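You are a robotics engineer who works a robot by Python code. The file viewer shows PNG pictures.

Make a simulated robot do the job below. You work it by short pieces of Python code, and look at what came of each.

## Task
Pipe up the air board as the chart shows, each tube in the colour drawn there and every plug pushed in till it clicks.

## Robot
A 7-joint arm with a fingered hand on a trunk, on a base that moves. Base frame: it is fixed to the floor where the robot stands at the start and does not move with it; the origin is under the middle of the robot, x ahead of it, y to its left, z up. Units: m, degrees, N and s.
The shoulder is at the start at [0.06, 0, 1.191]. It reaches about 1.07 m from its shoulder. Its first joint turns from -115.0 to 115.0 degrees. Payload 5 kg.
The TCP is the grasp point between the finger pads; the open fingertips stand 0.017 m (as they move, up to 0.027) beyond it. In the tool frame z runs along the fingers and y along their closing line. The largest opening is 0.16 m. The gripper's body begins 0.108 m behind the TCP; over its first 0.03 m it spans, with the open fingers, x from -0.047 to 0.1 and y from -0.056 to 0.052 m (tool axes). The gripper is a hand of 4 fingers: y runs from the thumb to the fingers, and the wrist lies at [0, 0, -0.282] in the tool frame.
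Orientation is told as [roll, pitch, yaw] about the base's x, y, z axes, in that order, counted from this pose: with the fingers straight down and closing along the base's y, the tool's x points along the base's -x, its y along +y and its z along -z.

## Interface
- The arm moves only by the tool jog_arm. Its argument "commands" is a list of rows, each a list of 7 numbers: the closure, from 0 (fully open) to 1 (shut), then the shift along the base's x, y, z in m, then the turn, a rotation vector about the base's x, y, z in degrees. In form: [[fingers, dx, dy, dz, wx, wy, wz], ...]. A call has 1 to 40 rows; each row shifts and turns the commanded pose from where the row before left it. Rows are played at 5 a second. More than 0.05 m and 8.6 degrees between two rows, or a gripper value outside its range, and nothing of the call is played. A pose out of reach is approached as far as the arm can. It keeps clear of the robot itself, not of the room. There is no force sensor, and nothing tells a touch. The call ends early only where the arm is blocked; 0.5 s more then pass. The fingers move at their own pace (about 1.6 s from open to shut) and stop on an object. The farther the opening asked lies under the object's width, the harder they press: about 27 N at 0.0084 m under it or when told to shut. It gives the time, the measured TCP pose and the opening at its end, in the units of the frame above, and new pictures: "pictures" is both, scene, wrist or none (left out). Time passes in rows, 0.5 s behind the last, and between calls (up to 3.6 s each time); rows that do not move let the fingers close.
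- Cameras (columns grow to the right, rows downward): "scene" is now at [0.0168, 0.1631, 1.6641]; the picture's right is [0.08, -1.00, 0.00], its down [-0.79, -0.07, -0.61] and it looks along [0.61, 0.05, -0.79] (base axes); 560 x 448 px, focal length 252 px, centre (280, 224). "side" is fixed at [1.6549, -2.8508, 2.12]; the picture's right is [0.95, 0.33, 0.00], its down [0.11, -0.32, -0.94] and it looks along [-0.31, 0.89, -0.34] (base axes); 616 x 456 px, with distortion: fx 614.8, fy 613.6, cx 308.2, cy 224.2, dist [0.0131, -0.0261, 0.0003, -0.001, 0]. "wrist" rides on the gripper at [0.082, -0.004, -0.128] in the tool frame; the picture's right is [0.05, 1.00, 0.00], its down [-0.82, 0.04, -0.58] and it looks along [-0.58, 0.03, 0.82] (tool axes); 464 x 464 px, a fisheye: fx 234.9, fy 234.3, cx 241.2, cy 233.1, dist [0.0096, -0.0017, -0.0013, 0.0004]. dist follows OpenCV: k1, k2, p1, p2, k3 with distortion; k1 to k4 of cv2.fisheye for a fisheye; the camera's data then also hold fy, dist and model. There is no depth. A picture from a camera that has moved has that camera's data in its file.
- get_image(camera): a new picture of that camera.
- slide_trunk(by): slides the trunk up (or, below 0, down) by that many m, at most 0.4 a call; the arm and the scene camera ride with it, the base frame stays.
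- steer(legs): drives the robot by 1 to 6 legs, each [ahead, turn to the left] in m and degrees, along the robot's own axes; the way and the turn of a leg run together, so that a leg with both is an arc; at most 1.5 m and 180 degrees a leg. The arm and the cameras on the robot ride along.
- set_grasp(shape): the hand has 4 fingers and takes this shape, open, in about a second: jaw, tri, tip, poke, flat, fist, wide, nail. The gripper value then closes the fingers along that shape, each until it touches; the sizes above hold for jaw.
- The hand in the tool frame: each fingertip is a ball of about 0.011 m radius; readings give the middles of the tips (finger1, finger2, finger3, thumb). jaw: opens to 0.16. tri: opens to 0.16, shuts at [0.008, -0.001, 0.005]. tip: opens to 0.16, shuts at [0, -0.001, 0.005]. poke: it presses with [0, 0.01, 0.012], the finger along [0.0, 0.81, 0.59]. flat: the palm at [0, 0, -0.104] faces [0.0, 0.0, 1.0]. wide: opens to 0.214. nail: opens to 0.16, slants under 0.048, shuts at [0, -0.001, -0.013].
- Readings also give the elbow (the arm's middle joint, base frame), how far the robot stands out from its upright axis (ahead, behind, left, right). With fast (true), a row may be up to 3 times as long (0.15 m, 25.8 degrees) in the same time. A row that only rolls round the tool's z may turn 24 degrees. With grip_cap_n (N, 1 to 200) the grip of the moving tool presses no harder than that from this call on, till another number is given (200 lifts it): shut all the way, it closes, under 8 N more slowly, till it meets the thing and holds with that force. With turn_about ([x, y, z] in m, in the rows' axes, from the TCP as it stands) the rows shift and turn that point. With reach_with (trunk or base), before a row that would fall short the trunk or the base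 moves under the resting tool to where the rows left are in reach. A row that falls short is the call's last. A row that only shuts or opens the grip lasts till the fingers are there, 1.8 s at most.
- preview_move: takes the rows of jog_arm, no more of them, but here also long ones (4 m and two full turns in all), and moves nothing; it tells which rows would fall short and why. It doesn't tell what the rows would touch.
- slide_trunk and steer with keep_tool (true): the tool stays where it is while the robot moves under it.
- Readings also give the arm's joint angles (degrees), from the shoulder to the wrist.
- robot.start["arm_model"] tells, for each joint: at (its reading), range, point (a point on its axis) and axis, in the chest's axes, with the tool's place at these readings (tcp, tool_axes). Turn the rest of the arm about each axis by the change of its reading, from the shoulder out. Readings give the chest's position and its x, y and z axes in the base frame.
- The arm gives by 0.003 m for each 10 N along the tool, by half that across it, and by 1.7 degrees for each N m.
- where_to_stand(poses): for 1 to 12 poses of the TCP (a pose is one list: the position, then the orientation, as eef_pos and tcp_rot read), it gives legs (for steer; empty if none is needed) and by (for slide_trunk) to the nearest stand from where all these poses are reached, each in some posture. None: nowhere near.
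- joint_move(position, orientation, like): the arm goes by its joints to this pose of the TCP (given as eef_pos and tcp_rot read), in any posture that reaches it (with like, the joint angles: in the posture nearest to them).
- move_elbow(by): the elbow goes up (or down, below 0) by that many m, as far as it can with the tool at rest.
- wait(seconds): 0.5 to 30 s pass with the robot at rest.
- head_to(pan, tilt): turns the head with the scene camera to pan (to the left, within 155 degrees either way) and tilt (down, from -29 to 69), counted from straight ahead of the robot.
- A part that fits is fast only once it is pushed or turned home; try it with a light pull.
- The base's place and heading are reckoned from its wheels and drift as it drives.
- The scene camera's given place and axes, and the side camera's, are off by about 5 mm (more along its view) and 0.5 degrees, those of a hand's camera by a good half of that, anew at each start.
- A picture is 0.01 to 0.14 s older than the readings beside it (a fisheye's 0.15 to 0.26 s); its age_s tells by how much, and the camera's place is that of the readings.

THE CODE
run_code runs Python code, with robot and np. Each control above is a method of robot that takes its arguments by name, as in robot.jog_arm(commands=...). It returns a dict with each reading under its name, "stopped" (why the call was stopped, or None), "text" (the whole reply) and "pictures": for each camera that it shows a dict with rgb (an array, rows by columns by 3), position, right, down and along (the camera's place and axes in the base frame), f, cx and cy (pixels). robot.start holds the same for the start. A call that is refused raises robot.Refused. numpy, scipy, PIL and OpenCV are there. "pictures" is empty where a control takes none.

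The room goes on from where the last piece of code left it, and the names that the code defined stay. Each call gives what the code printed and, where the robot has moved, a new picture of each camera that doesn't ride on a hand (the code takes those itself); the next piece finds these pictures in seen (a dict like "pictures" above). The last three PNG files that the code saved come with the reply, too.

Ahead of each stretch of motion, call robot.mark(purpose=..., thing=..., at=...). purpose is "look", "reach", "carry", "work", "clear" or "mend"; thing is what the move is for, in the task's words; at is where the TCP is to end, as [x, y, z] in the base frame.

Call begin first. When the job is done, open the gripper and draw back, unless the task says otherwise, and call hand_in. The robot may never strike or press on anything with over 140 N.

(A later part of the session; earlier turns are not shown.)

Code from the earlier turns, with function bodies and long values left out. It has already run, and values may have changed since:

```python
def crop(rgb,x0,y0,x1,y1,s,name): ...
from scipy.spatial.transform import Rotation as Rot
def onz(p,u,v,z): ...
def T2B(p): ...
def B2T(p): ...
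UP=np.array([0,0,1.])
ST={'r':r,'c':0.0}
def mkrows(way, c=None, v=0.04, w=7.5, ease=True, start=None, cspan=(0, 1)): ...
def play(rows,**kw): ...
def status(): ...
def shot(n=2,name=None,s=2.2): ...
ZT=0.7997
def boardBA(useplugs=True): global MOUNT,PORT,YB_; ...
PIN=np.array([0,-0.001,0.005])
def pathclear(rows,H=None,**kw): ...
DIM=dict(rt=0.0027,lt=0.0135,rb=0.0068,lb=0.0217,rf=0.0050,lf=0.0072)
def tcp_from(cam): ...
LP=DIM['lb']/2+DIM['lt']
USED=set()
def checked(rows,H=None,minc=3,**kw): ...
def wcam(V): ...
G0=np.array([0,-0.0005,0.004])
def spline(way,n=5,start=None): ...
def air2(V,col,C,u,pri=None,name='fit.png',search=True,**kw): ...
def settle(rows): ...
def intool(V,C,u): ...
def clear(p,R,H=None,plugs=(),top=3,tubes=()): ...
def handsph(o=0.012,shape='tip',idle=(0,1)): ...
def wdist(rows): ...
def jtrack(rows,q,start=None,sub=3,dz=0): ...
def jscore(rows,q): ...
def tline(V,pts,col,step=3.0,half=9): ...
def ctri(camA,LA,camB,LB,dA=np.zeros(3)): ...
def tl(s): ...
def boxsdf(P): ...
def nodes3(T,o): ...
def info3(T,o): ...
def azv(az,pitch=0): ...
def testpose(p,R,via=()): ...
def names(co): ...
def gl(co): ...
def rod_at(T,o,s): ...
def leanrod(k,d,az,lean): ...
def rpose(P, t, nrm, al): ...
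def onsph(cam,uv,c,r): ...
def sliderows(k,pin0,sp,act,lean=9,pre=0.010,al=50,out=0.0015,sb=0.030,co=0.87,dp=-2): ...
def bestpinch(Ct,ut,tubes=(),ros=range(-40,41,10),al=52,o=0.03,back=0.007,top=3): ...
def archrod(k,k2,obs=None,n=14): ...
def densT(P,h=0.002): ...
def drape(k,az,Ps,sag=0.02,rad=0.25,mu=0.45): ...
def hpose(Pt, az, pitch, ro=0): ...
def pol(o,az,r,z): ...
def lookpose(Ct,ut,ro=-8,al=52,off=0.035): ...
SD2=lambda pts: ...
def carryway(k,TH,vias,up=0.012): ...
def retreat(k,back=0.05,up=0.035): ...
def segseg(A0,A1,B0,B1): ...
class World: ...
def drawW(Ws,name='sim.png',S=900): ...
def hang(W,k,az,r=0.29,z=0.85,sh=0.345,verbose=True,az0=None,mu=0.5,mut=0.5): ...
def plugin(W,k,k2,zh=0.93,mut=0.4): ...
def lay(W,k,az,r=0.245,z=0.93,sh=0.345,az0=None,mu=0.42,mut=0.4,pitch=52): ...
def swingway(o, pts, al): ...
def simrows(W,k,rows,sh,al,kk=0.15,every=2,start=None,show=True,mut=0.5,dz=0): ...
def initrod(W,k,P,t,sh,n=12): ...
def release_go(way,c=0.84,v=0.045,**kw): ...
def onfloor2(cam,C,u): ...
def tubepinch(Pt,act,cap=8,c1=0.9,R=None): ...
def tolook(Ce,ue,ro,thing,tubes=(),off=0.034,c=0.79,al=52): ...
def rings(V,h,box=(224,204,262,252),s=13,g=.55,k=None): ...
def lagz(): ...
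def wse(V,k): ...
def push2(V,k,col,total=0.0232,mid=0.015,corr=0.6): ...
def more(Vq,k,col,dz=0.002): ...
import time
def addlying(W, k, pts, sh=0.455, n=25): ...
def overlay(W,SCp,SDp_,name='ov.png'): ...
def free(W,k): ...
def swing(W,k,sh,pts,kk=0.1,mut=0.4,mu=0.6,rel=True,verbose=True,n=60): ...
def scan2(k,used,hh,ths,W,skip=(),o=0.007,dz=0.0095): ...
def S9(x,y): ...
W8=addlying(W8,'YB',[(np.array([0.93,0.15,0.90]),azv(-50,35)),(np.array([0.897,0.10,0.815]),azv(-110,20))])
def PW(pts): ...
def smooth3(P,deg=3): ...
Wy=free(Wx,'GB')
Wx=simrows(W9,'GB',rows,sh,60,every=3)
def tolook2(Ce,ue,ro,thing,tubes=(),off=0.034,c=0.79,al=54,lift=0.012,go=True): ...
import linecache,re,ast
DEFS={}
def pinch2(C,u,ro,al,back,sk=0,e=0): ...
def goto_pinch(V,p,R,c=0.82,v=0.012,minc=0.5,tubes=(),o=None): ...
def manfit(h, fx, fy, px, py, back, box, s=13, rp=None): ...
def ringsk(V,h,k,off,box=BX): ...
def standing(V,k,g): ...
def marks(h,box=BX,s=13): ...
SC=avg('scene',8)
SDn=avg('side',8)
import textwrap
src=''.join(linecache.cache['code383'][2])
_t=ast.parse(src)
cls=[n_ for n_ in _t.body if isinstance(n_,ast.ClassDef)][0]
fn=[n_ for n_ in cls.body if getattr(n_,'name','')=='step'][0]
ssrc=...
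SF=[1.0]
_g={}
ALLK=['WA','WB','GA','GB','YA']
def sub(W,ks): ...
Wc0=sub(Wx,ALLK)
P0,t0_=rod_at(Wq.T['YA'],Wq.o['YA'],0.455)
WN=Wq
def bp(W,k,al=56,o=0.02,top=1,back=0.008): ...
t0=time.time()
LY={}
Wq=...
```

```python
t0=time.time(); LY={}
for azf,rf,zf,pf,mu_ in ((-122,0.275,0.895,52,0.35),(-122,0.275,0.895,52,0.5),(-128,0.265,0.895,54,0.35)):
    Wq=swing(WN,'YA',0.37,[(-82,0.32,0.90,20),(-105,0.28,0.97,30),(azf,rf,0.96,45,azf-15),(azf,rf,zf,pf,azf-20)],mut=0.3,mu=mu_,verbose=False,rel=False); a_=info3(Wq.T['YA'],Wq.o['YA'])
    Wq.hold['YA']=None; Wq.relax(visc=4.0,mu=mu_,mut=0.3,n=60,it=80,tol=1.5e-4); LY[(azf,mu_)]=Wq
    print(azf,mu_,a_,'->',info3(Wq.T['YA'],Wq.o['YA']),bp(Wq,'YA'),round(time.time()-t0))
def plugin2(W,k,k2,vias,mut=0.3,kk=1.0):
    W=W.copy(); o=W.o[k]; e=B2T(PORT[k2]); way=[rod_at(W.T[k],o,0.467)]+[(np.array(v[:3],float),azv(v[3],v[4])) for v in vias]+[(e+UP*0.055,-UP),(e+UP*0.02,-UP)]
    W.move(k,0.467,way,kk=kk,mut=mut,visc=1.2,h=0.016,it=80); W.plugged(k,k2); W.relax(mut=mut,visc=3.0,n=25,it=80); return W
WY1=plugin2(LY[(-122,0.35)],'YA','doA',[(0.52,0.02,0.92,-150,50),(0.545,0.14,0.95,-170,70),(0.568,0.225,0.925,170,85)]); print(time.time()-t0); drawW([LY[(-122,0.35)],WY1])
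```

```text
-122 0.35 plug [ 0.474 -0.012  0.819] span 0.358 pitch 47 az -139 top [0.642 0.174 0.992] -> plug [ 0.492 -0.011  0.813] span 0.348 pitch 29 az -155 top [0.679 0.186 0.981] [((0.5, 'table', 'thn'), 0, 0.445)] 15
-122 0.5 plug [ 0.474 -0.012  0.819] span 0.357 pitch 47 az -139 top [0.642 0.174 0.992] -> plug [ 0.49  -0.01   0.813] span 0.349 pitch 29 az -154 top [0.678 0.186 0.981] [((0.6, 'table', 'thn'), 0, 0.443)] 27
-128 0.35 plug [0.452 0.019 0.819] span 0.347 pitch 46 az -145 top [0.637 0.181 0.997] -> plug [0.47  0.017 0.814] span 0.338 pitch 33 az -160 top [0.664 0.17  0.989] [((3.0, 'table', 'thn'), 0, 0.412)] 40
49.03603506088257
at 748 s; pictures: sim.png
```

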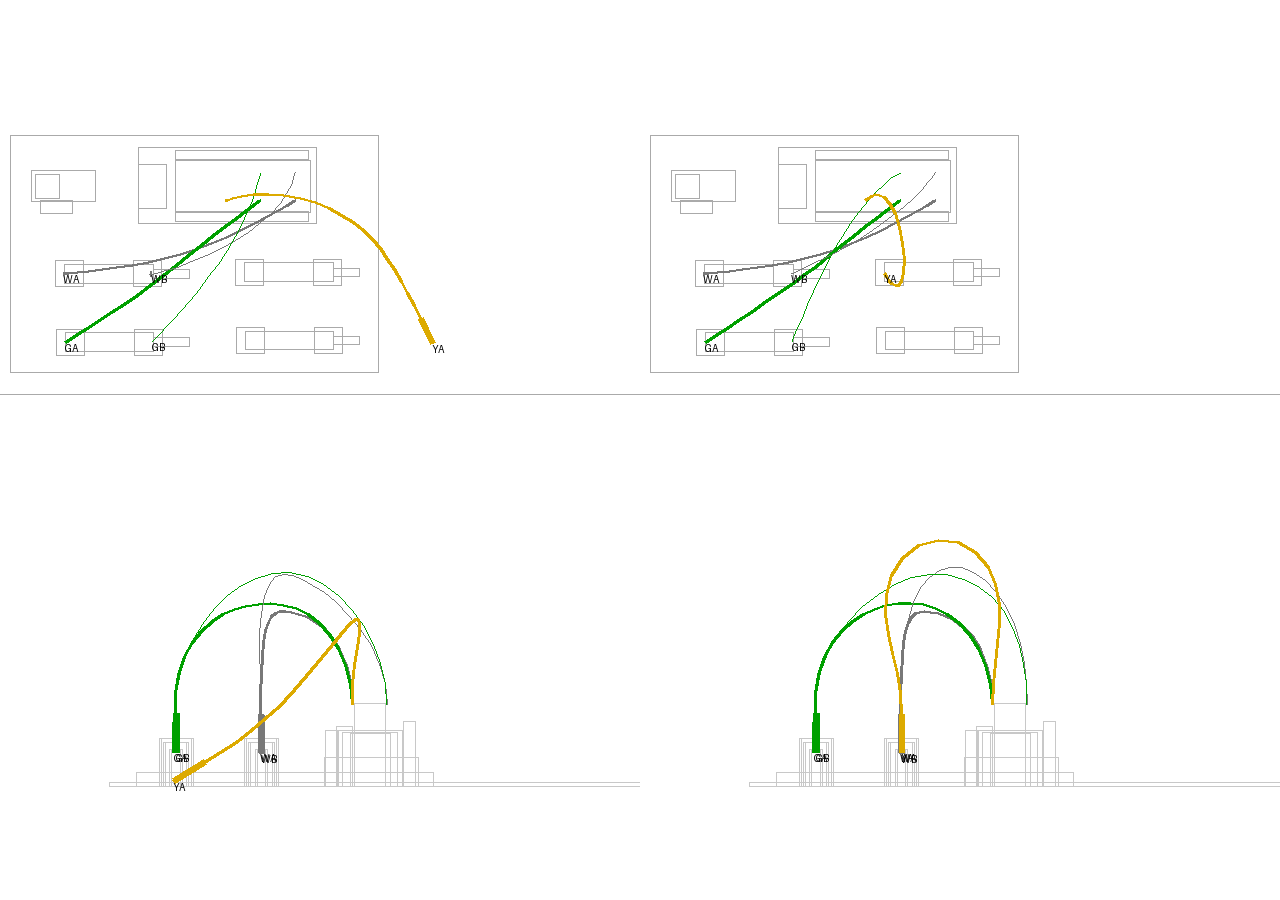

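```python
t0=time.time()
for azf,rf,zf,pf,mu_ in ((-122,0.245,0.905,58,0.35),(-122,0.245,0.905,58,0.55),(-128,0.235,0.905,60,0.35),(-116,0.25,0.905,58,0.35)):
    Wq=swing(WN,'YA',0.37,[(-82,0.32,0.90,20),(-105,0.27,0.97,30),(azf,rf,0.96,50,azf-20),(azf,rf,zf,pf,azf-25)],mut=0.3,mu=mu_,verbose=False,rel=False); a_=info3(Wq.T['YA'],Wq.o['YA'])
    Wq.hold['YA']=None; n_=Wq.relax(visc=4.0,mu=mu_,mut=0.3,n=70,it=80,tol=1.5e-4); LY[(azf,rf,mu_)]=Wq
    print(azf,mu_,a_,'->',n_,info3(Wq.T['YA'],Wq.o['YA']),bp(Wq,'YA'),round(time.time()-t0))
```

```text
-122 0.35 plug [0.494 0.023 0.821] span 0.315 pitch 54 az -143 top [0.637 0.171 1.011] -> 69 plug [0.496 0.006 0.812] span 0.331 pitch 26 az -166 top [0.685 0.185 0.979] [((-0.8, 'table', 'thn'), 0, 0.46)] 13
-122 0.55 plug [0.494 0.023 0.821] span 0.315 pitch 54 az -143 top [0.637 0.171 1.011] -> 69 plug [0.499 0.011 0.812] span 0.324 pitch 25 az -170 top [0.686 0.184 0.978] [((-1.3, 'table', 'thn'), 0, 0.468)] 25
-128 0.35 plug [0.476 0.051 0.821] span 0.305 pitch 53 az -149 top [0.629 0.181 1.015] -> 69 plug [0.476 0.035 0.815] span 0.318 pitch 35 az -171 top [0.667 0.172 0.993] [((-5.5, 'plate', 'thn'), -5, 0.411)] 40
-116 0.35 plug [0.518 0.001 0.821] span 0.320 pitch 54 az -137 top [0.646 0.164 1.008] -> 69 plug [ 0.519 -0.019  0.81 ] span 0.341 pitch 22 az -159 top [0.692 0.181 0.972] [((-4.4, 'table', 'f10'), 0, 0.498)] 56
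at 748 s; pictures: none, as the robot has not moved
```

```python
ALL=WN.tubes()+W8.tubes(skip=('WA','WB','GA','GB','YA')); o=WN.o['YA']
for s_ in (0.42,0.43,0.44): P,t=rod_at(WN.T['YA'],o,s_); print(s_,np.round(P,4),'az %.0f pitch %.0f'%(np.degrees(np.arctan2(t[1],t[0])),-np.degrees(np.arcsin(t[2]))))
way=[hpose((0.395,0.34,0.935),158,138),hpose((0.43,0.20,0.935),185,108),hpose((0.54,0.03,0.925),225,88),hpose((0.675,-0.075,0.885),262,82)]
rows=settle(mkrows(spline(way),c=0.85,v=0.046,w=8))
print(jscore(rows,ST['r']['joint angles']),wdist(rows)); print(checked(rows,plugs=USED,tubes=ALL)); print(np.round(jtrack(rows,ST['r']['joint angles'])[-1][0]))
```

```text
0.42 [ 0.7469 -0.0763  0.8224] az -86 pitch 17
0.43 [ 0.7475 -0.0859  0.8194] az -86 pitch 16
0.44 [ 0.7481 -0.0955  0.8169] az -86 pitch 15
q6 29 err 0.000 q1max 31 q5max 132 elz 1.38-1.57 (0.313, 8, 0.613)
rows 20 clear ((36.3, 'plug viB', 'thn'), 0) every row is in reach
True
[  32.   69.   35.  103.  115.  -48. -104.]
at 748 s; pictures: scene, side
```

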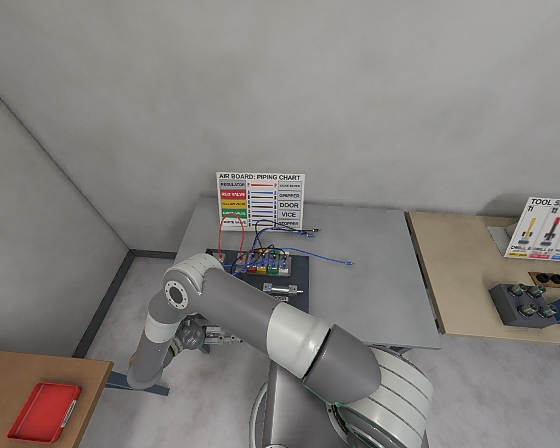

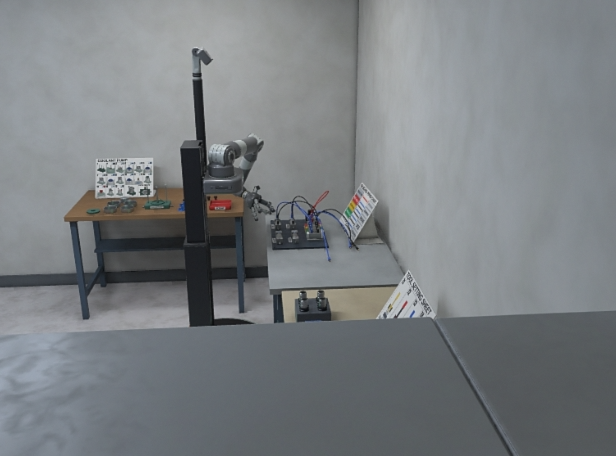

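```python
q_=ST['r']['joint angles']; cands={}
for nme,wy in dict(
 a=[hpose((0.405,0.345,0.93),155,125),hpose((0.455,0.22,0.925),178,96),hpose((0.55,0.05,0.915),220,82),hpose((0.675,-0.075,0.885),262,82)],
 b=[hpose((0.405,0.35,0.93),152,122),hpose((0.455,0.22,0.92),175,92,8),hpose((0.55,0.05,0.91),218,82,0),hpose((0.675,-0.075,0.885),262,82)],
 c=[hpose((0.405,0.35,0.93),152,122),hpose((0.455,0.22,0.92),175,92,8),hpose((0.55,0.05,0.91),218,88,8),hpose((0.675,-0.075,0.885),262,84,4)]).items():
    rows=settle(mkrows(spline(wy),c=0.85,v=0.046,w=8)); cands[nme]=(rows,wy); print(nme,len(rows),jscore(rows,q_),wdist(rows),np.round(jtrack(rows,q_)[-1][0]),pathclear(rows,plugs=USED,tubes=ALL))
```

```text
a 22 q6 64 err 0.000 q1max 47 q5max 132 elz 1.38-1.45 (0.381, 8, 0.621) [ 48.  85.  57. 103. 104. -75. -94.] ((37.2, 'plug viB', 'thn'), 0)
b 23 q6 76 err 0.000 q1max 51 q5max 133 elz 1.35-1.44 (0.419, 8, 0.624) [ 52.  92.  63. 103. 102. -84. -92.] ((37.0, 'YA', 'f10'), 19)
c 22 q6 72 err 0.000 q1max 51 q5max 133 elz 1.38-1.44 (0.415, 12, 0.623) [ 51.  86.  58. 106.  98. -73. -91.] ((38.4, 'GB', 'thk2'), 7)
at 748 s; pictures: none, as the robot has not moved
```

```python
rows,wy=cands['b']; robot.mark(purpose='reach',thing='blue tube from yellow valve A, just behind its plug',at=[float(x) for x in hpose((0.745,-0.083,0.82),274,80)[0]])
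if checked(rows,plugs=USED,tubes=ALL):
    play(rows); status(); robot.get_image(camera='wrist'); VA=shot(3,'wa.png')
    rows=settle(mkrows([hpose((0.742,-0.078,0.858),273,80)],v=0.04,w=8))
    if checked(rows,plugs=USED,tubes=ALL): play(rows); status(); robot.get_image(camera='wrist'); VB=shot(3,'wb.png')
```

```text
rows 23 clear ((37.0, 'YA', 'f10'), 19) every row is in reach
t 753.0 tcp [0.6543 0.1956 0.89  ] T [ 0.6787 -0.0756  0.89  ] rot [-0.2, -8.1, -75.1] open 0.0242 | meas-cmd mm [ 2.9 -0.   0. ] deg [-0.15  0.17 -0.13] q [51.7, 92.1, 63.9, 102.5, 102.9, -86.0, -92.6]
rows 3 clear ((23.5, 'YA', 'f2n'), 1) every row is in reach
t 754.1 tcp [0.7159 0.2196 0.8645] T [ 0.7448 -0.0776  0.8645] rot [0.0, -9.8, -64.3] open 0.0242 | meas-cmd mm [1.9 0.3 1.6] deg [ 0.18  0.09 -0.3 ] q [45.5, 96.9, 65.8, 88.9, 100.7, -86.5, -108.4]
at 754 s; pictures: scene, side, wa.png, wb.png
```

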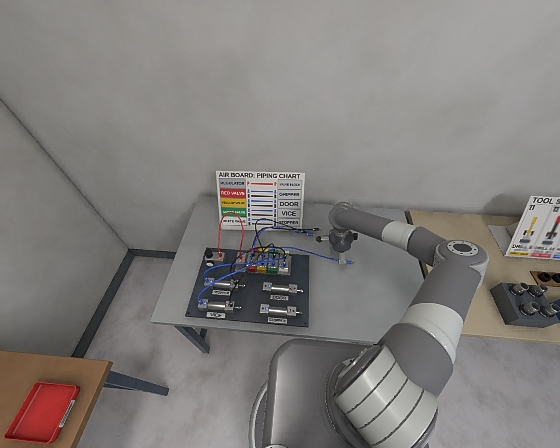

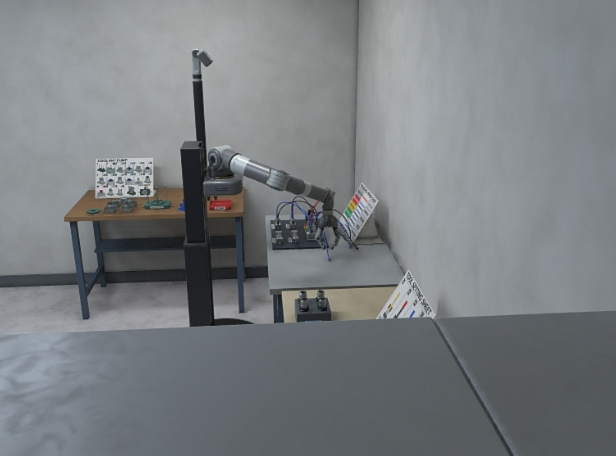

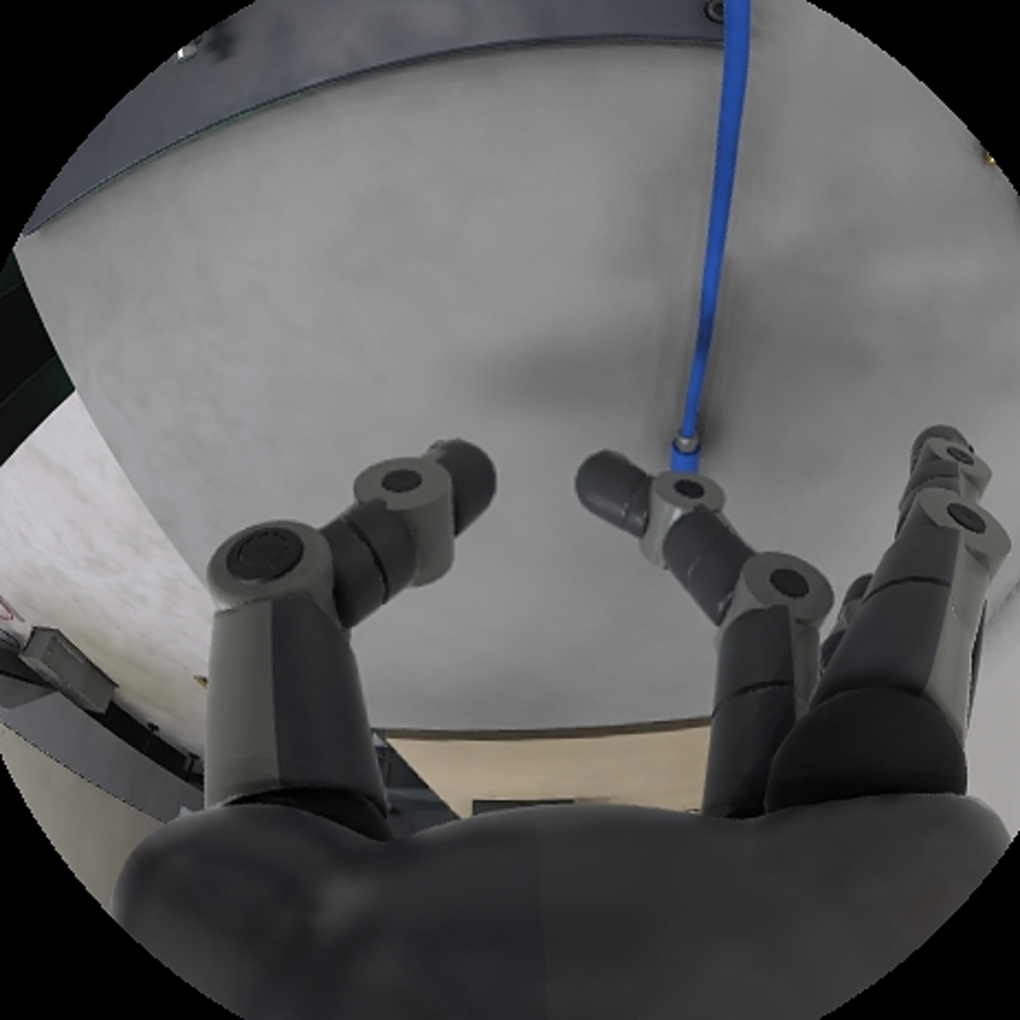

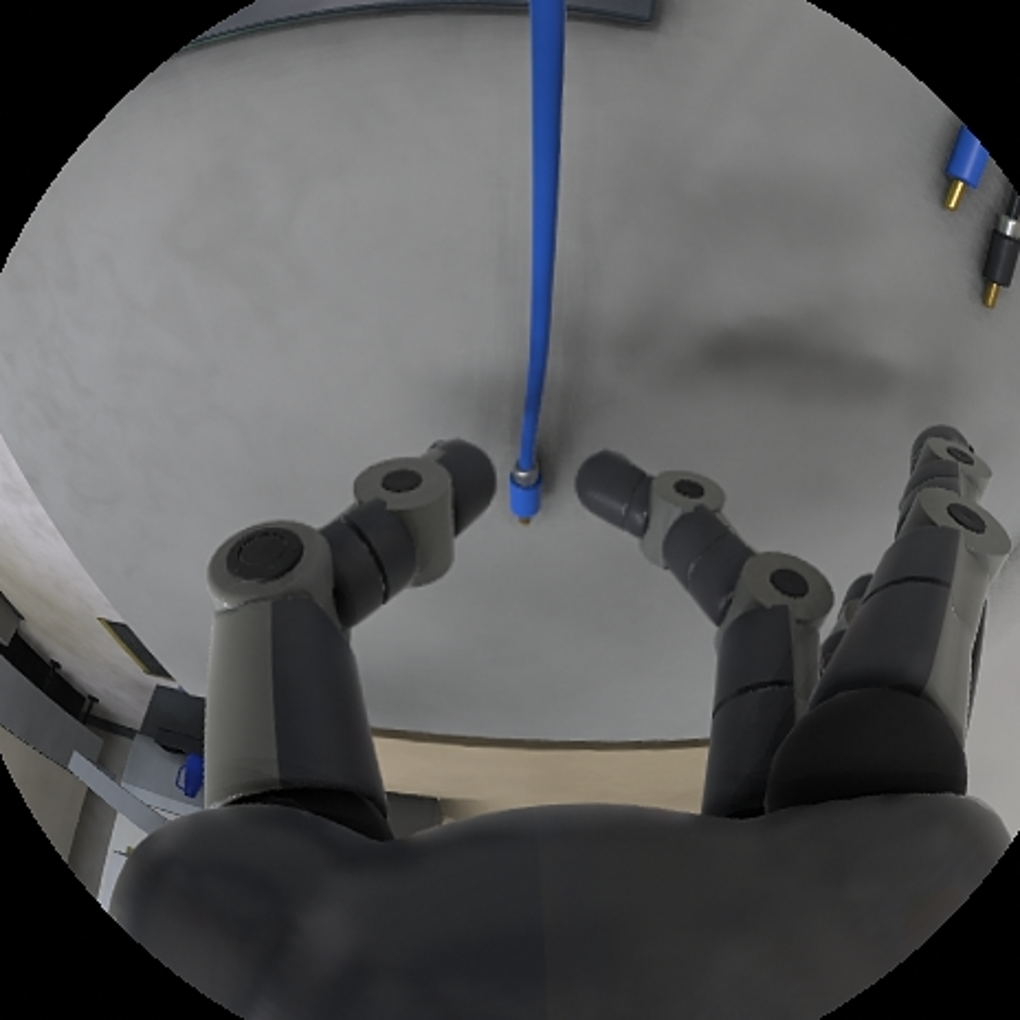

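```python
import time, inspect
LB,wB=tline(VB,PW([(547,10),(545,200),(539,340),(528,450)]),'b'); LA,wA=tline(VA,PW([(737,10),(722,180),(707,320),(692,420)]),'b')
cB,cA=wcam(VB),wcam(VA)
X=ctri(cB,LB,cA,LA)
for x,w in zip(X[::4],wB[::4]): print(np.round(B2T(x[:3]),4),round(x[3],2),round(w,2), round(np.linalg.norm(x[:3]-cB['position']),4))
crop(VB['rgb'],0,0,464,464,2.2,'a.png'); crop(VA['rgb'],0,0,464,464,2.2,'b.png')
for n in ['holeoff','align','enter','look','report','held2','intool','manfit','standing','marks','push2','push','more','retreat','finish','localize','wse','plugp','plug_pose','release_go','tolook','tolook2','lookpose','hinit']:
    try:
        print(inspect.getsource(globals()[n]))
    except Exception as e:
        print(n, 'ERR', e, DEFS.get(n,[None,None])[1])
```

```text
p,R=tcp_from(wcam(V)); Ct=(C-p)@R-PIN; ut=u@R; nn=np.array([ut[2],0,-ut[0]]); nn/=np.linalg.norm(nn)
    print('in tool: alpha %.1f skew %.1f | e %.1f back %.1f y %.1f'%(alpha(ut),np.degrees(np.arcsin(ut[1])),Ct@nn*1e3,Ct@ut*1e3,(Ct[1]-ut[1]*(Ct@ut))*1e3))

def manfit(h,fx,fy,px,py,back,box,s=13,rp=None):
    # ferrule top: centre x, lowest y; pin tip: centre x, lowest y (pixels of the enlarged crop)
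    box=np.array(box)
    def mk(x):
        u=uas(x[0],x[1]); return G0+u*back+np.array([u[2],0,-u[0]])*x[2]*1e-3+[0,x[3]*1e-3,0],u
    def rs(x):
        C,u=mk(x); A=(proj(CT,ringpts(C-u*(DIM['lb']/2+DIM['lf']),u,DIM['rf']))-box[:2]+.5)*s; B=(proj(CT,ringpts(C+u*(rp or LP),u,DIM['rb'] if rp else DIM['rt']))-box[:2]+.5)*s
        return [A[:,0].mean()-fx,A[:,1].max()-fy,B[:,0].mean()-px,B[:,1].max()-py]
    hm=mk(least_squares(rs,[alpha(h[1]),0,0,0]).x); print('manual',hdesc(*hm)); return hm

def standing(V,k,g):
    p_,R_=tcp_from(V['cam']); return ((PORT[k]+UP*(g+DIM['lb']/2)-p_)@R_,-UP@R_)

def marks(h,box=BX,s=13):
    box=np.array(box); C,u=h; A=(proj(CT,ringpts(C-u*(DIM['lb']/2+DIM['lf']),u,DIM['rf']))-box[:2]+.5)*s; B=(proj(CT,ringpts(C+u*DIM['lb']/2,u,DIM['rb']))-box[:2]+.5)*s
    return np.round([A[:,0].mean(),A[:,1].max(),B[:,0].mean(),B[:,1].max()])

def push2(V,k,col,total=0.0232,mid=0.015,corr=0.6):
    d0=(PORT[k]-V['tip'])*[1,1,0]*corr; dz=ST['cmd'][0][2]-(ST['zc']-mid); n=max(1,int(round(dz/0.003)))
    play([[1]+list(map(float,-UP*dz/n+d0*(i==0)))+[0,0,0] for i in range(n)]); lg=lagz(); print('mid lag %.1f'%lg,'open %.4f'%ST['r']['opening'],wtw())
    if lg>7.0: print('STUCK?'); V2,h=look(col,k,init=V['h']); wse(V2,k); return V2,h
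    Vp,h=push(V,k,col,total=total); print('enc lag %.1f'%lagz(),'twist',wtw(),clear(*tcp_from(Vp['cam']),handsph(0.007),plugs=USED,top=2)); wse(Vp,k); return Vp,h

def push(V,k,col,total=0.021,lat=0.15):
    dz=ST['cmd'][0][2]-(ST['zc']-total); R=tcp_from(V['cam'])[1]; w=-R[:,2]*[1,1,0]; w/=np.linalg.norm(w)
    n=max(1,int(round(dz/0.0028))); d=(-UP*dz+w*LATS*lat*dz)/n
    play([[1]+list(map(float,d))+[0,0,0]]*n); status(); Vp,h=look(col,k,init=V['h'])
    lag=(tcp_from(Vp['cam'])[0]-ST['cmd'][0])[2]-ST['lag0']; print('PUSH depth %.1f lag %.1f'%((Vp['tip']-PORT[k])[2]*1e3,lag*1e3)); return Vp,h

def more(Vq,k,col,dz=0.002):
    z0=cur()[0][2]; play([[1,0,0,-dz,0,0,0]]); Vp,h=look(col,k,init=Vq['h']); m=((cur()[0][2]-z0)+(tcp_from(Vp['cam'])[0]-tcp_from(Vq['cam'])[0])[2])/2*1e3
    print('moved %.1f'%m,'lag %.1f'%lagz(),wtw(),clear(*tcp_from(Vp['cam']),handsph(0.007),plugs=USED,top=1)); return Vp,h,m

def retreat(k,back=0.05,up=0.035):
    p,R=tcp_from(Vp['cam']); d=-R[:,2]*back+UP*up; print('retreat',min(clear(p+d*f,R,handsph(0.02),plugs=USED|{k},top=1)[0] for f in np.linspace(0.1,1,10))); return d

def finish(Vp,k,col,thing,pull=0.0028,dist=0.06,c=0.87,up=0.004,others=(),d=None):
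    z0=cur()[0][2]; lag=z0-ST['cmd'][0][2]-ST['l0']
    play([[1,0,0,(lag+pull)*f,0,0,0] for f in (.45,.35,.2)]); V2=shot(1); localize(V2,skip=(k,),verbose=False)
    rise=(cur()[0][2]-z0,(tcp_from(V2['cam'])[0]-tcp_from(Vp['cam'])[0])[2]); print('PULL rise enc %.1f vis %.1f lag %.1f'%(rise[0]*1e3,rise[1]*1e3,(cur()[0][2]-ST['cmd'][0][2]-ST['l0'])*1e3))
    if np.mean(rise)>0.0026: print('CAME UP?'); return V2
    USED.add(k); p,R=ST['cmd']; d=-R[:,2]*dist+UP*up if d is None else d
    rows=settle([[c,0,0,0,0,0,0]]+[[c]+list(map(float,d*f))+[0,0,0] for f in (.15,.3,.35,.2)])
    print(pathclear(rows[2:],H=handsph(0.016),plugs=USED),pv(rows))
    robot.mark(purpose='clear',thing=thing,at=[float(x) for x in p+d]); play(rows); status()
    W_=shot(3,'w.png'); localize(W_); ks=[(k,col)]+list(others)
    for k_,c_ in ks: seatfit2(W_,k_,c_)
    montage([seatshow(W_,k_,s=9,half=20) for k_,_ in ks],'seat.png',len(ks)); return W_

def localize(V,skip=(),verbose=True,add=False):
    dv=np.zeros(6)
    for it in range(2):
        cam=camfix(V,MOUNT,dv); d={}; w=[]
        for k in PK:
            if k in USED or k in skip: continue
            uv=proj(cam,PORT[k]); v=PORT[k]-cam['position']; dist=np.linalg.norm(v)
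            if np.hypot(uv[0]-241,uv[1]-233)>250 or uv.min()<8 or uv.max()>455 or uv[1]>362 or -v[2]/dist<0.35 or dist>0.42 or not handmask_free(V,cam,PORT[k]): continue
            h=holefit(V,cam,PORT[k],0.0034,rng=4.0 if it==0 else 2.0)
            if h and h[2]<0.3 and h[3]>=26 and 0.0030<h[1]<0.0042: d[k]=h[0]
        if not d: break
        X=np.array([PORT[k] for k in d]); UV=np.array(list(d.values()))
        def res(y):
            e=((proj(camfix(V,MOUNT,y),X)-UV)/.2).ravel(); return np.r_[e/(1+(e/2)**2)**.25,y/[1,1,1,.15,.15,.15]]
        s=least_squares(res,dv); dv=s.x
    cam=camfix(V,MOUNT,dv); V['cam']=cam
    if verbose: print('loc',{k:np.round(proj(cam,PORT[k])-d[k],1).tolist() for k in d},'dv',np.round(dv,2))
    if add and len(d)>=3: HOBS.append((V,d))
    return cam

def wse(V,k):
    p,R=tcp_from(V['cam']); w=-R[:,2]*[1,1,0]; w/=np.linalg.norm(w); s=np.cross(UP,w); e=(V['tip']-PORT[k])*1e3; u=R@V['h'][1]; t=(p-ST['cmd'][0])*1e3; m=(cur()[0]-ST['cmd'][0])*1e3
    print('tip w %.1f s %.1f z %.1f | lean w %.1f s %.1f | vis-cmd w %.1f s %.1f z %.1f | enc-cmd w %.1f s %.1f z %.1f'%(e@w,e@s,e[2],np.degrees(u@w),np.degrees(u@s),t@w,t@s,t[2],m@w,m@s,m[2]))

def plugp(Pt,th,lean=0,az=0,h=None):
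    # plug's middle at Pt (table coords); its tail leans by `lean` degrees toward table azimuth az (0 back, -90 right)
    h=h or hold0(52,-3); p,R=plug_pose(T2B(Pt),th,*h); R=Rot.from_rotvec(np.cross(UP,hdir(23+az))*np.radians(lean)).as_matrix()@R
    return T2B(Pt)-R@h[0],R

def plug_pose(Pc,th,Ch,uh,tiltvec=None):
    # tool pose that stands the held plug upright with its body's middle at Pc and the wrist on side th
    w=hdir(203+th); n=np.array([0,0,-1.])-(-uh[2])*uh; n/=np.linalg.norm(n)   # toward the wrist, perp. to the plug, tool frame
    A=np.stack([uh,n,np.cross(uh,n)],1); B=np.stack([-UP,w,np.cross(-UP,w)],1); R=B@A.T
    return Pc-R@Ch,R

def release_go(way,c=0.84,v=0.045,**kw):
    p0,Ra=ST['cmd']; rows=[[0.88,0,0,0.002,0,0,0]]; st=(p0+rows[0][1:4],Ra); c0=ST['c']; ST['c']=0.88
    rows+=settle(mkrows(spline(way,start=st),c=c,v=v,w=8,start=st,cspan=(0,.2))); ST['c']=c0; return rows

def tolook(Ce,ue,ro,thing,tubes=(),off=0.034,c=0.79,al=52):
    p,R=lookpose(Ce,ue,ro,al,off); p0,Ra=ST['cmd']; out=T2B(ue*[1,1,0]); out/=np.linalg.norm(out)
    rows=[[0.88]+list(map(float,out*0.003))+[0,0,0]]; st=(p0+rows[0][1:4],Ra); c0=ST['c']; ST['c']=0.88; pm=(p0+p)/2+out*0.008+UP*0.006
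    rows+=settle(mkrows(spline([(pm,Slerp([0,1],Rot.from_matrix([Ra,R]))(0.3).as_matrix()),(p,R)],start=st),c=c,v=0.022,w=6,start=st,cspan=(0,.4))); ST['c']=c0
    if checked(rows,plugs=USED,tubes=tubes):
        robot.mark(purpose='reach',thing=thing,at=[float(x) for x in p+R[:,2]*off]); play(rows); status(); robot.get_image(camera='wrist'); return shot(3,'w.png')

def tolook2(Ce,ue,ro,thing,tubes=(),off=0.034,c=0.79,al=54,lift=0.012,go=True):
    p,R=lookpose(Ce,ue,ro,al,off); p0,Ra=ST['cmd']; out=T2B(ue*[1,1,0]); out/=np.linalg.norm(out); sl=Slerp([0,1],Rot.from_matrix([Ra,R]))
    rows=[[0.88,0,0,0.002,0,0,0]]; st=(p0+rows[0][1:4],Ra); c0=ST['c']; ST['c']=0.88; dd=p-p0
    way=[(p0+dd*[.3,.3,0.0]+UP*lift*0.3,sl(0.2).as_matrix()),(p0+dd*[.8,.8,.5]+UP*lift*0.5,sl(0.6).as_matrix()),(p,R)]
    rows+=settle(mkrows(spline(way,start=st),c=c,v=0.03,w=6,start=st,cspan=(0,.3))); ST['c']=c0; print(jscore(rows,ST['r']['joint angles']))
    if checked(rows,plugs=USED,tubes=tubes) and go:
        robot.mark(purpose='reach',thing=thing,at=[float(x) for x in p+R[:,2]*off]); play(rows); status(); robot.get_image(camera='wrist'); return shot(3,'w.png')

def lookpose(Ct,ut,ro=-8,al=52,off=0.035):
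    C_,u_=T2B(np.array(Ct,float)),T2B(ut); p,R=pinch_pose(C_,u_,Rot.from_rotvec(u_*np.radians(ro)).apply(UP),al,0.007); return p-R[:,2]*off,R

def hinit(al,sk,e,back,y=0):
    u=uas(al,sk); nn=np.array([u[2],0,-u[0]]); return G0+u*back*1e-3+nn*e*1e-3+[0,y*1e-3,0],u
at 754 s; pictures: a.png, b.png
```

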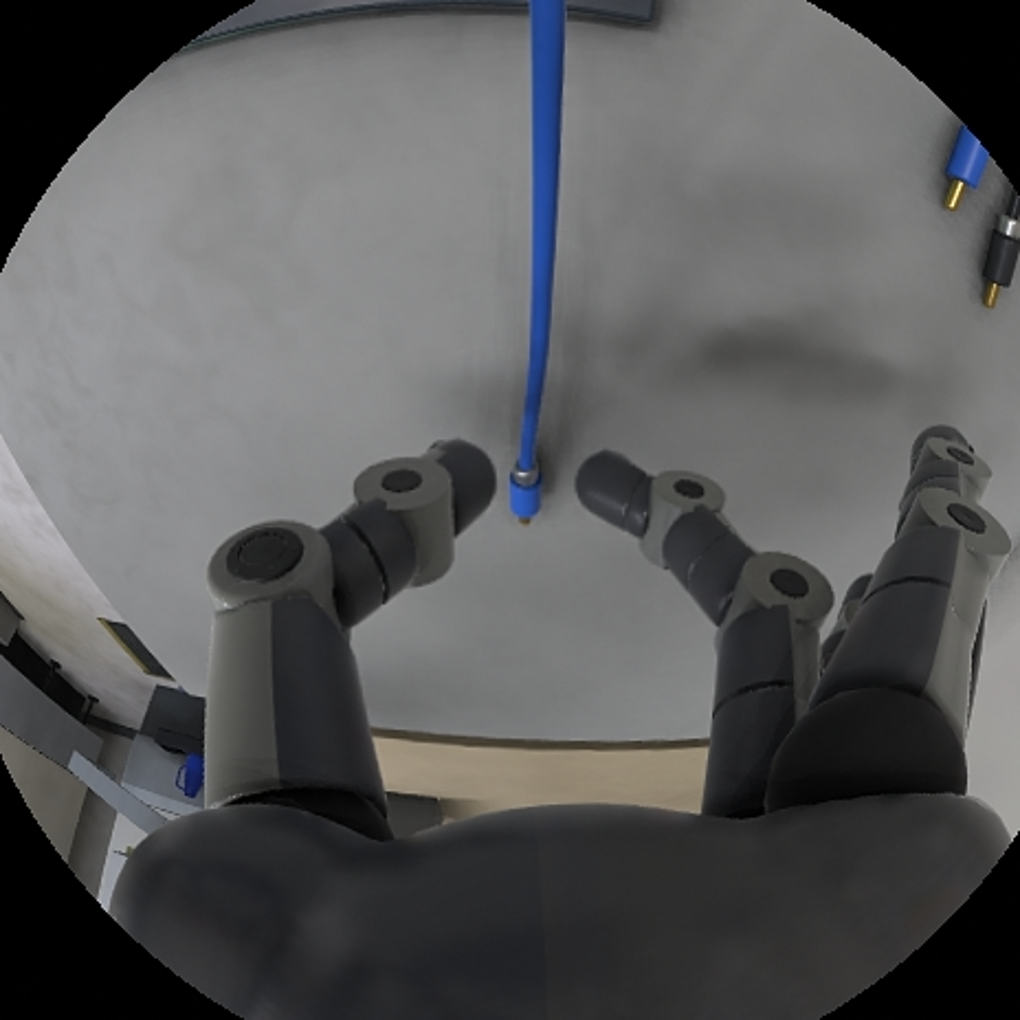

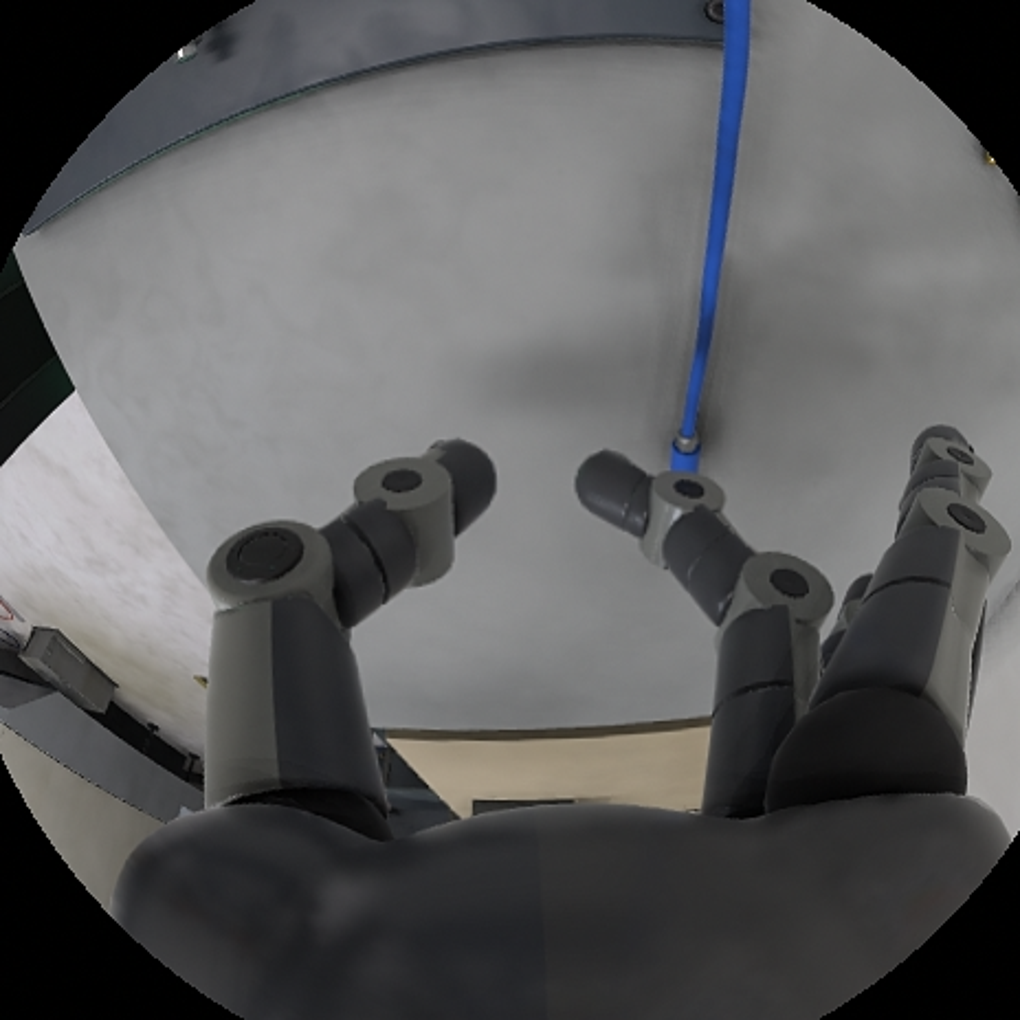

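```python
for x,w in zip(X[::3],wB[::3]): print(np.round(B2T(x[:3]),4),round(x[3],2),round(w,2), round(np.linalg.norm(x[:3]-cB['position']),4))
print(DIM,LP,PIN,G0)
```

```text
[0.7353 0.0426 0.8735] 0.0 15.4 0.1038
[0.7357 0.0389 0.8714] 0.0 15.0 0.1053
[0.7362 0.0352 0.8691] 0.01 14.5 0.1071
[0.7366 0.0313 0.8667] 0.01 14.0 0.1092
[0.7369 0.0273 0.864 ] 0.01 13.4 0.1116
[0.7374 0.0231 0.8616] 0.03 13.0 0.114
[0.7378 0.0187 0.8591] 0.02 12.7 0.1166
[0.7383 0.0141 0.8571] 0.02 12.2 0.1189
[0.7387 0.0093 0.8547] 0.01 11.7 0.1218
[0.7392 0.0042 0.852 ] 0.01 11.0 0.1251
[ 0.7397 -0.0012  0.849 ] 0.0 10.6 0.129
[ 0.7402 -0.0069  0.8466] 0.01 10.2 0.1326
[ 0.7408 -0.0129  0.8435] 0.01 9.8 0.1371
[ 0.7413 -0.0193  0.8407] 0.0 9.2 0.1416
[ 0.7418 -0.0262  0.8376] 0.01 8.7 0.1468
[ 0.7424 -0.0332  0.8351] 0.01 8.4 0.1516
[ 0.7428 -0.0403  0.8335] 0.01 8.0 0.1559
[ 0.7434 -0.0482  0.8309] 0.01 7.9 0.1617
[ 0.7437 -0.0563  0.8289] 0.01 7.4 0.1672
[ 0.7439 -0.0656  0.8258] 0.01 7.0 0.1745
[ 0.744  -0.0753  0.8231] 0.0 6.5 0.1819
[ 0.744  -0.0853  0.8211] 0.0 6.5 0.1891
[ 0.7442 -0.0961  0.8189] 0.01 5.9 0.1973
{'rt': 0.0027, 'lt': 0.0135, 'rb': 0.0068, 'lb': 0.0217, 'rf': 0.005, 'lf': 0.0076} 0.02435 [ 0.    -0.001  0.005] [ 0.     -0.0005  0.004 ]
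at 754 s; pictures: none, as the robot has not moved
```

```python
print(np.round([B2T(x[:3]) for x in X[-8:]],4))
u0=T2B(azv(-90,13)) if abs(azv(-90,13)[2])>0 else None
print(azv(-90,13))
C0=onz(cB,*PW([(525,498)])[0],ZT+0.009); print(B2T(C0))
uu=T2B(np.array([0.01,-np.cos(np.radians(13)),-np.sin(np.radians(13))]))
Cp,up_=air2(VB,'b',C0,uu,search=False)
Cf=onfloor2(cB,Cp,up_); print(B2T(Cp),B2T(Cf),B2T(up_), 'ferrule top',B2T(Cf-up_*(DIM['lb']/2+DIM['lf'])))
```

```text
[[ 0.7441 -0.0723  0.8236]
 [ 0.744  -0.0753  0.8231]
 [ 0.744  -0.0788  0.8221]
 [ 0.7439 -0.0816  0.8222]
 [ 0.744  -0.0853  0.8211]
 [ 0.744  -0.0887  0.8205]
 [ 0.7441 -0.0923  0.8198]
 [ 0.7442 -0.0961  0.8189]]
[ 0.     -0.9744 -0.225 ]
[ 0.7465 -0.1336  0.8087]
air2: T [ 0.7459 -0.1229  0.8158] head 297.1 pitch 13.5 cost 320 n 593 dist 0.2170
[ 0.7459 -0.1229  0.8158] [ 0.7463 -0.1293  0.8088] [ 0.0696 -0.9699 -0.2333] ferrule top [ 0.7451 -0.1114  0.8131]
at 754 s; pictures: fit.png
```

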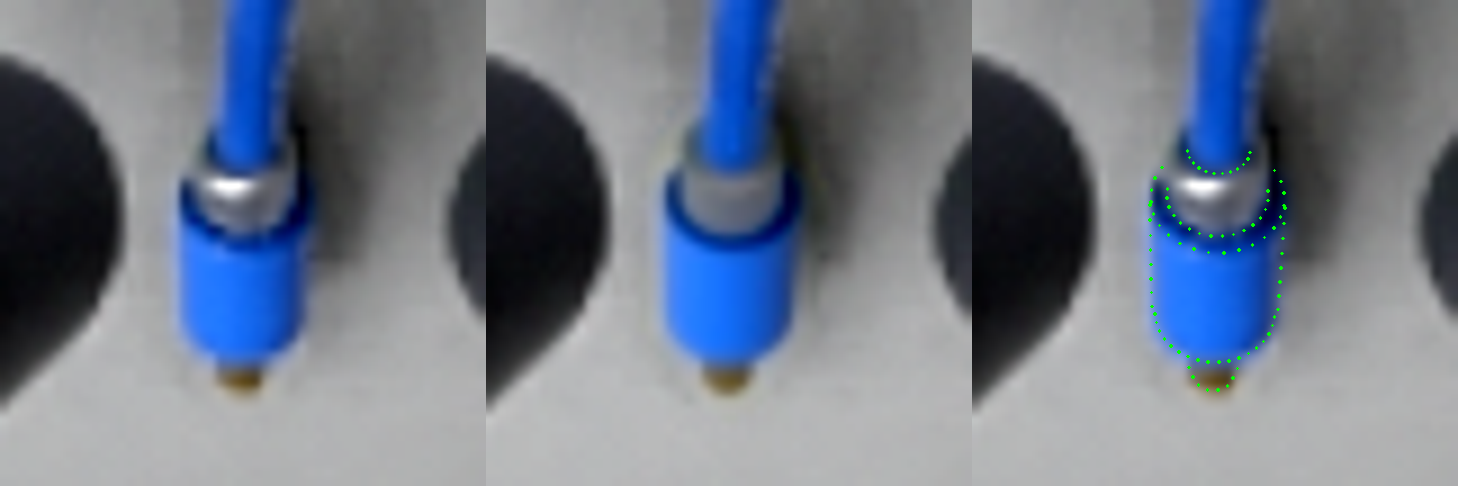

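```python
P=np.array([0.7443,-0.0895,0.8197]); R_=hpose(P,-88,74.5)[1]
act=tcp_from(wcam(VB)); print(np.round(B2T(act[0]),4), np.round(np.degrees(Rot.from_matrix(R_@act[1].T).as_rotvec()),1))
p_=T2B(P)-R_@PIN; print(clear(p_,R_,handsph(0.02),top=3), clear(p_,R_,handsph(0.004),top=3))
```

```text
[ 0.7467 -0.0792  0.8637] [-5.2 -2.4 -0.6]
[(0.4, 'table', 'f10'), (99.3, 'plate', 'cam'), (117.9, 'rcaps', 'cam')] [(0.4, 'table', 'f10'), (99.3, 'plate', 'cam'), (117.9, 'rcaps', 'cam')]
at 754 s; pictures: none, as the robot has not moved
```

```python
print(ST['r']['fingertips'])
nm,Xs,rs_=handsph(0.004); Wd=B2T(p_+Xs@R_.T); o=np.argsort(Wd[:,2]-rs_)
for i in o[:8]: print(nm[i],np.round(Xs[i],4),round((Wd[i,2]-rs_[i]-ZT)*1e3,1))
print(np.round(B2T(R_.T),3))
```

```text
[[0.0298, 0.1252, -0.0143], [0.0, 0.0223, 0.0059], [-0.0304, 0.125, -0.015], [0.0, -0.0239, 0.0036]]
f10 [0.03  0.096 0.004] 0.4
f2n [0.005  0.014  0.0195] 3.2
thn [ 0.005  -0.019   0.0195] 3.2
f1n [0.03  0.109 0.009] 5.1
f10 [ 0.03    0.0928 -0.0013] 5.6
thn [-0.005  -0.019   0.0195] 5.9
f2n [-0.005   0.014   0.0195] 5.9
th0 [ 0.    -0.015  0.004] 8.0
[[-0.034  0.963 -0.267]
 [ 0.999  0.035 -0.   ]
 [ 0.009 -0.267 -0.964]]
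at 754 s; pictures: none, as the robot has not moved
```

```python
for ro in (-3,3):
    R2=hpose(P,-88,74.5,ro)[1]; print(ro,clear(T2B(P)-R2@PIN,R2,handsph(0.004),top=1))
ro=max((-3,3),key=lambda ro:clear(T2B(P)-hpose(P,-88,74.5,ro)[1]@PIN,hpose(P,-88,74.5,ro)[1],handsph(0.004),top=1)[0][0])
R_=hpose(P,-88,74.5,ro)[1]
robot.mark(purpose='reach',thing='blue tube of the yellow valve',at=[float(x) for x in T2B(P)-R_@PIN])
Vt=tubepinch(P,act,R=R_)
```

```text
-3 [(-4.2, 'table', 'f10')]
3 [(2.3, 'table', 'thn')]
[-0.0016 -0.009  -0.0392] [(2.0, 'table', 'thn')]
t 756.4 tcp [0.7188 0.2104 0.8249] T [ 0.7439 -0.0872  0.8249] rot [3.0, -15.5, -66.6] open 0.0002 | meas-cmd mm [ 2.8 -0.   1.2] deg [ 0.21 -0.09 -0.08] q [42.6, 99.7, 61.4, 87.1, 92.0, -85.1, -101.4]
pad distance 26.0
at 756 s; pictures: scene, side, w.png
```

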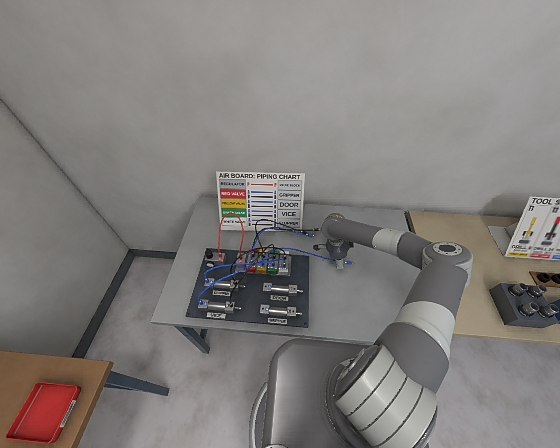

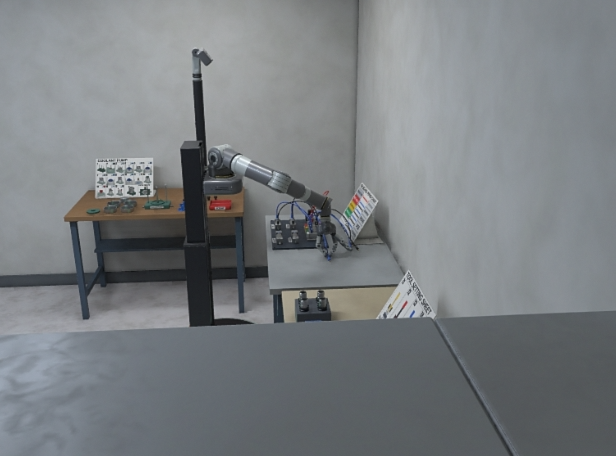

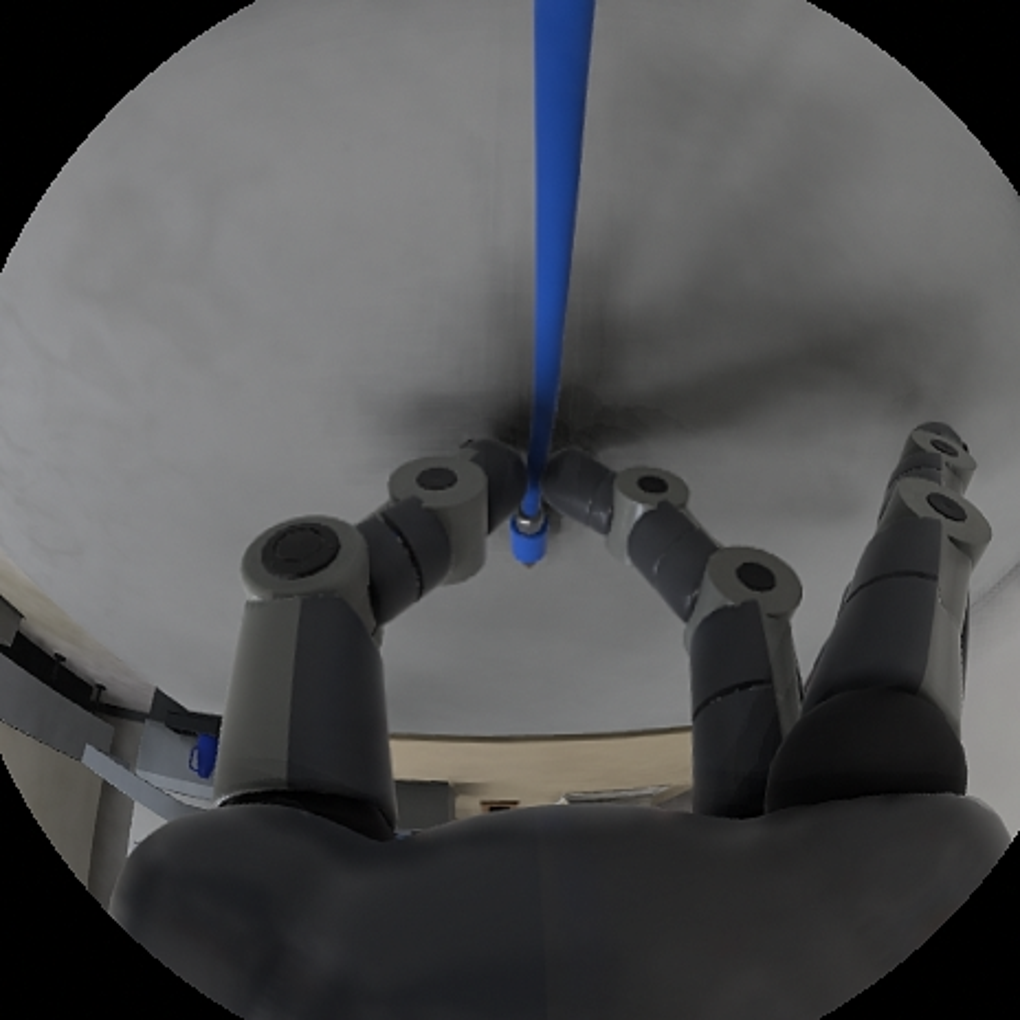

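```python
ct=wcam(Vt); Cp,up_=air2(Vt,'b',Cf,up_,search=True); Cf2=onfloor2(ct,Cp,up_); print(B2T(Cf2),B2T(up_)); intool(Vt,Cf2,up_); intool(Vt,Cp,up_)
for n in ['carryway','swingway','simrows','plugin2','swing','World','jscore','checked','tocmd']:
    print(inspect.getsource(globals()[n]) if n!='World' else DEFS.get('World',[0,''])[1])
```

```text
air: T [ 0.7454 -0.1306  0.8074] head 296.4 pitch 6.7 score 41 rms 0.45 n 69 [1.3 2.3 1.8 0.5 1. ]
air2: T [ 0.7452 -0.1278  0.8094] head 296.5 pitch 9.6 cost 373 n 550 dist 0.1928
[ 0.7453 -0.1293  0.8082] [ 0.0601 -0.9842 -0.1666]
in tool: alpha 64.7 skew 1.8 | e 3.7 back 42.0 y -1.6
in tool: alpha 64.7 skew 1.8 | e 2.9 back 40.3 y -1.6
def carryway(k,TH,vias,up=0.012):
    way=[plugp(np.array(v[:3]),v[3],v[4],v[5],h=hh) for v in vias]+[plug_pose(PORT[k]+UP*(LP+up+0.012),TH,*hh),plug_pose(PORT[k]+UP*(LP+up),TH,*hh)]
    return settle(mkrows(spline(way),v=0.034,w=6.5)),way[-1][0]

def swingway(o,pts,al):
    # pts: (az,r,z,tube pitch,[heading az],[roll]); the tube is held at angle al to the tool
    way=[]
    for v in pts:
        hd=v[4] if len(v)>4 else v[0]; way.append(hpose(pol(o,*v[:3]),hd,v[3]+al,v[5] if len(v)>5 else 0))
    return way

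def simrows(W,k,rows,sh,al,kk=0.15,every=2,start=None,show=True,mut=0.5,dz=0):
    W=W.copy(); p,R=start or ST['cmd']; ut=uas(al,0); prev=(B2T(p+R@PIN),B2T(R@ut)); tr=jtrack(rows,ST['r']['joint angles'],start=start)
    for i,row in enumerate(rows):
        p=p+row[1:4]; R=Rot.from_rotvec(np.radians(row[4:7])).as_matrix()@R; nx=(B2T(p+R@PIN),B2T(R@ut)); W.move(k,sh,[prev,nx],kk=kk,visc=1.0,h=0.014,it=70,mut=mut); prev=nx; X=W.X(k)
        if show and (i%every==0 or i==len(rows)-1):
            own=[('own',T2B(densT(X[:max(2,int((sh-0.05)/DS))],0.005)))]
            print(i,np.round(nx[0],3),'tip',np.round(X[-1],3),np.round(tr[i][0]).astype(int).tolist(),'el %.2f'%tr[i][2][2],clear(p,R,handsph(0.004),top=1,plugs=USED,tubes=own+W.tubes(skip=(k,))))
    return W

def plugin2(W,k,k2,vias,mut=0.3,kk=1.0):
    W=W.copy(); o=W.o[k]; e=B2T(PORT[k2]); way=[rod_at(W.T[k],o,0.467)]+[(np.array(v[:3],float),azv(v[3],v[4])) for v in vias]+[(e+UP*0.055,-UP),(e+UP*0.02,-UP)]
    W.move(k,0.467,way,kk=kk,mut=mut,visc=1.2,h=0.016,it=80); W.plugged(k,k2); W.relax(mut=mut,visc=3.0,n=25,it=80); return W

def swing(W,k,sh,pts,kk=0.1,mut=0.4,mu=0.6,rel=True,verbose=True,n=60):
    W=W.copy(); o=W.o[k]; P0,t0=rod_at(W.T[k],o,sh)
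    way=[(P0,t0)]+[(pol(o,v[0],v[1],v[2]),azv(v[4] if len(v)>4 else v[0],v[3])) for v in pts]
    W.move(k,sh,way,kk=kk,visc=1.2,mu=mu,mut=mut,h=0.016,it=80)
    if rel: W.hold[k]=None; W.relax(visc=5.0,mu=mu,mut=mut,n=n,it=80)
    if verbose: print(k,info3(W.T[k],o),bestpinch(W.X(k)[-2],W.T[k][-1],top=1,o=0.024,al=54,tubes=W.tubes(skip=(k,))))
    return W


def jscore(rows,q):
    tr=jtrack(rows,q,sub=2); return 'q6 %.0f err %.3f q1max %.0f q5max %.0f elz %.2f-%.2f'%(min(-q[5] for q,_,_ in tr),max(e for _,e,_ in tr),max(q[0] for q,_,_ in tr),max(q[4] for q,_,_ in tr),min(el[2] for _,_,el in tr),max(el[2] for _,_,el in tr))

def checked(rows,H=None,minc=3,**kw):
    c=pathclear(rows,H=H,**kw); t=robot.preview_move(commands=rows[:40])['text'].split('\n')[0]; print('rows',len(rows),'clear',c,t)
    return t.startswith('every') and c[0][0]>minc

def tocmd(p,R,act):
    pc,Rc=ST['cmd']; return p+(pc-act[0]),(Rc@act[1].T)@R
at 756 s; pictures: fit.png
```

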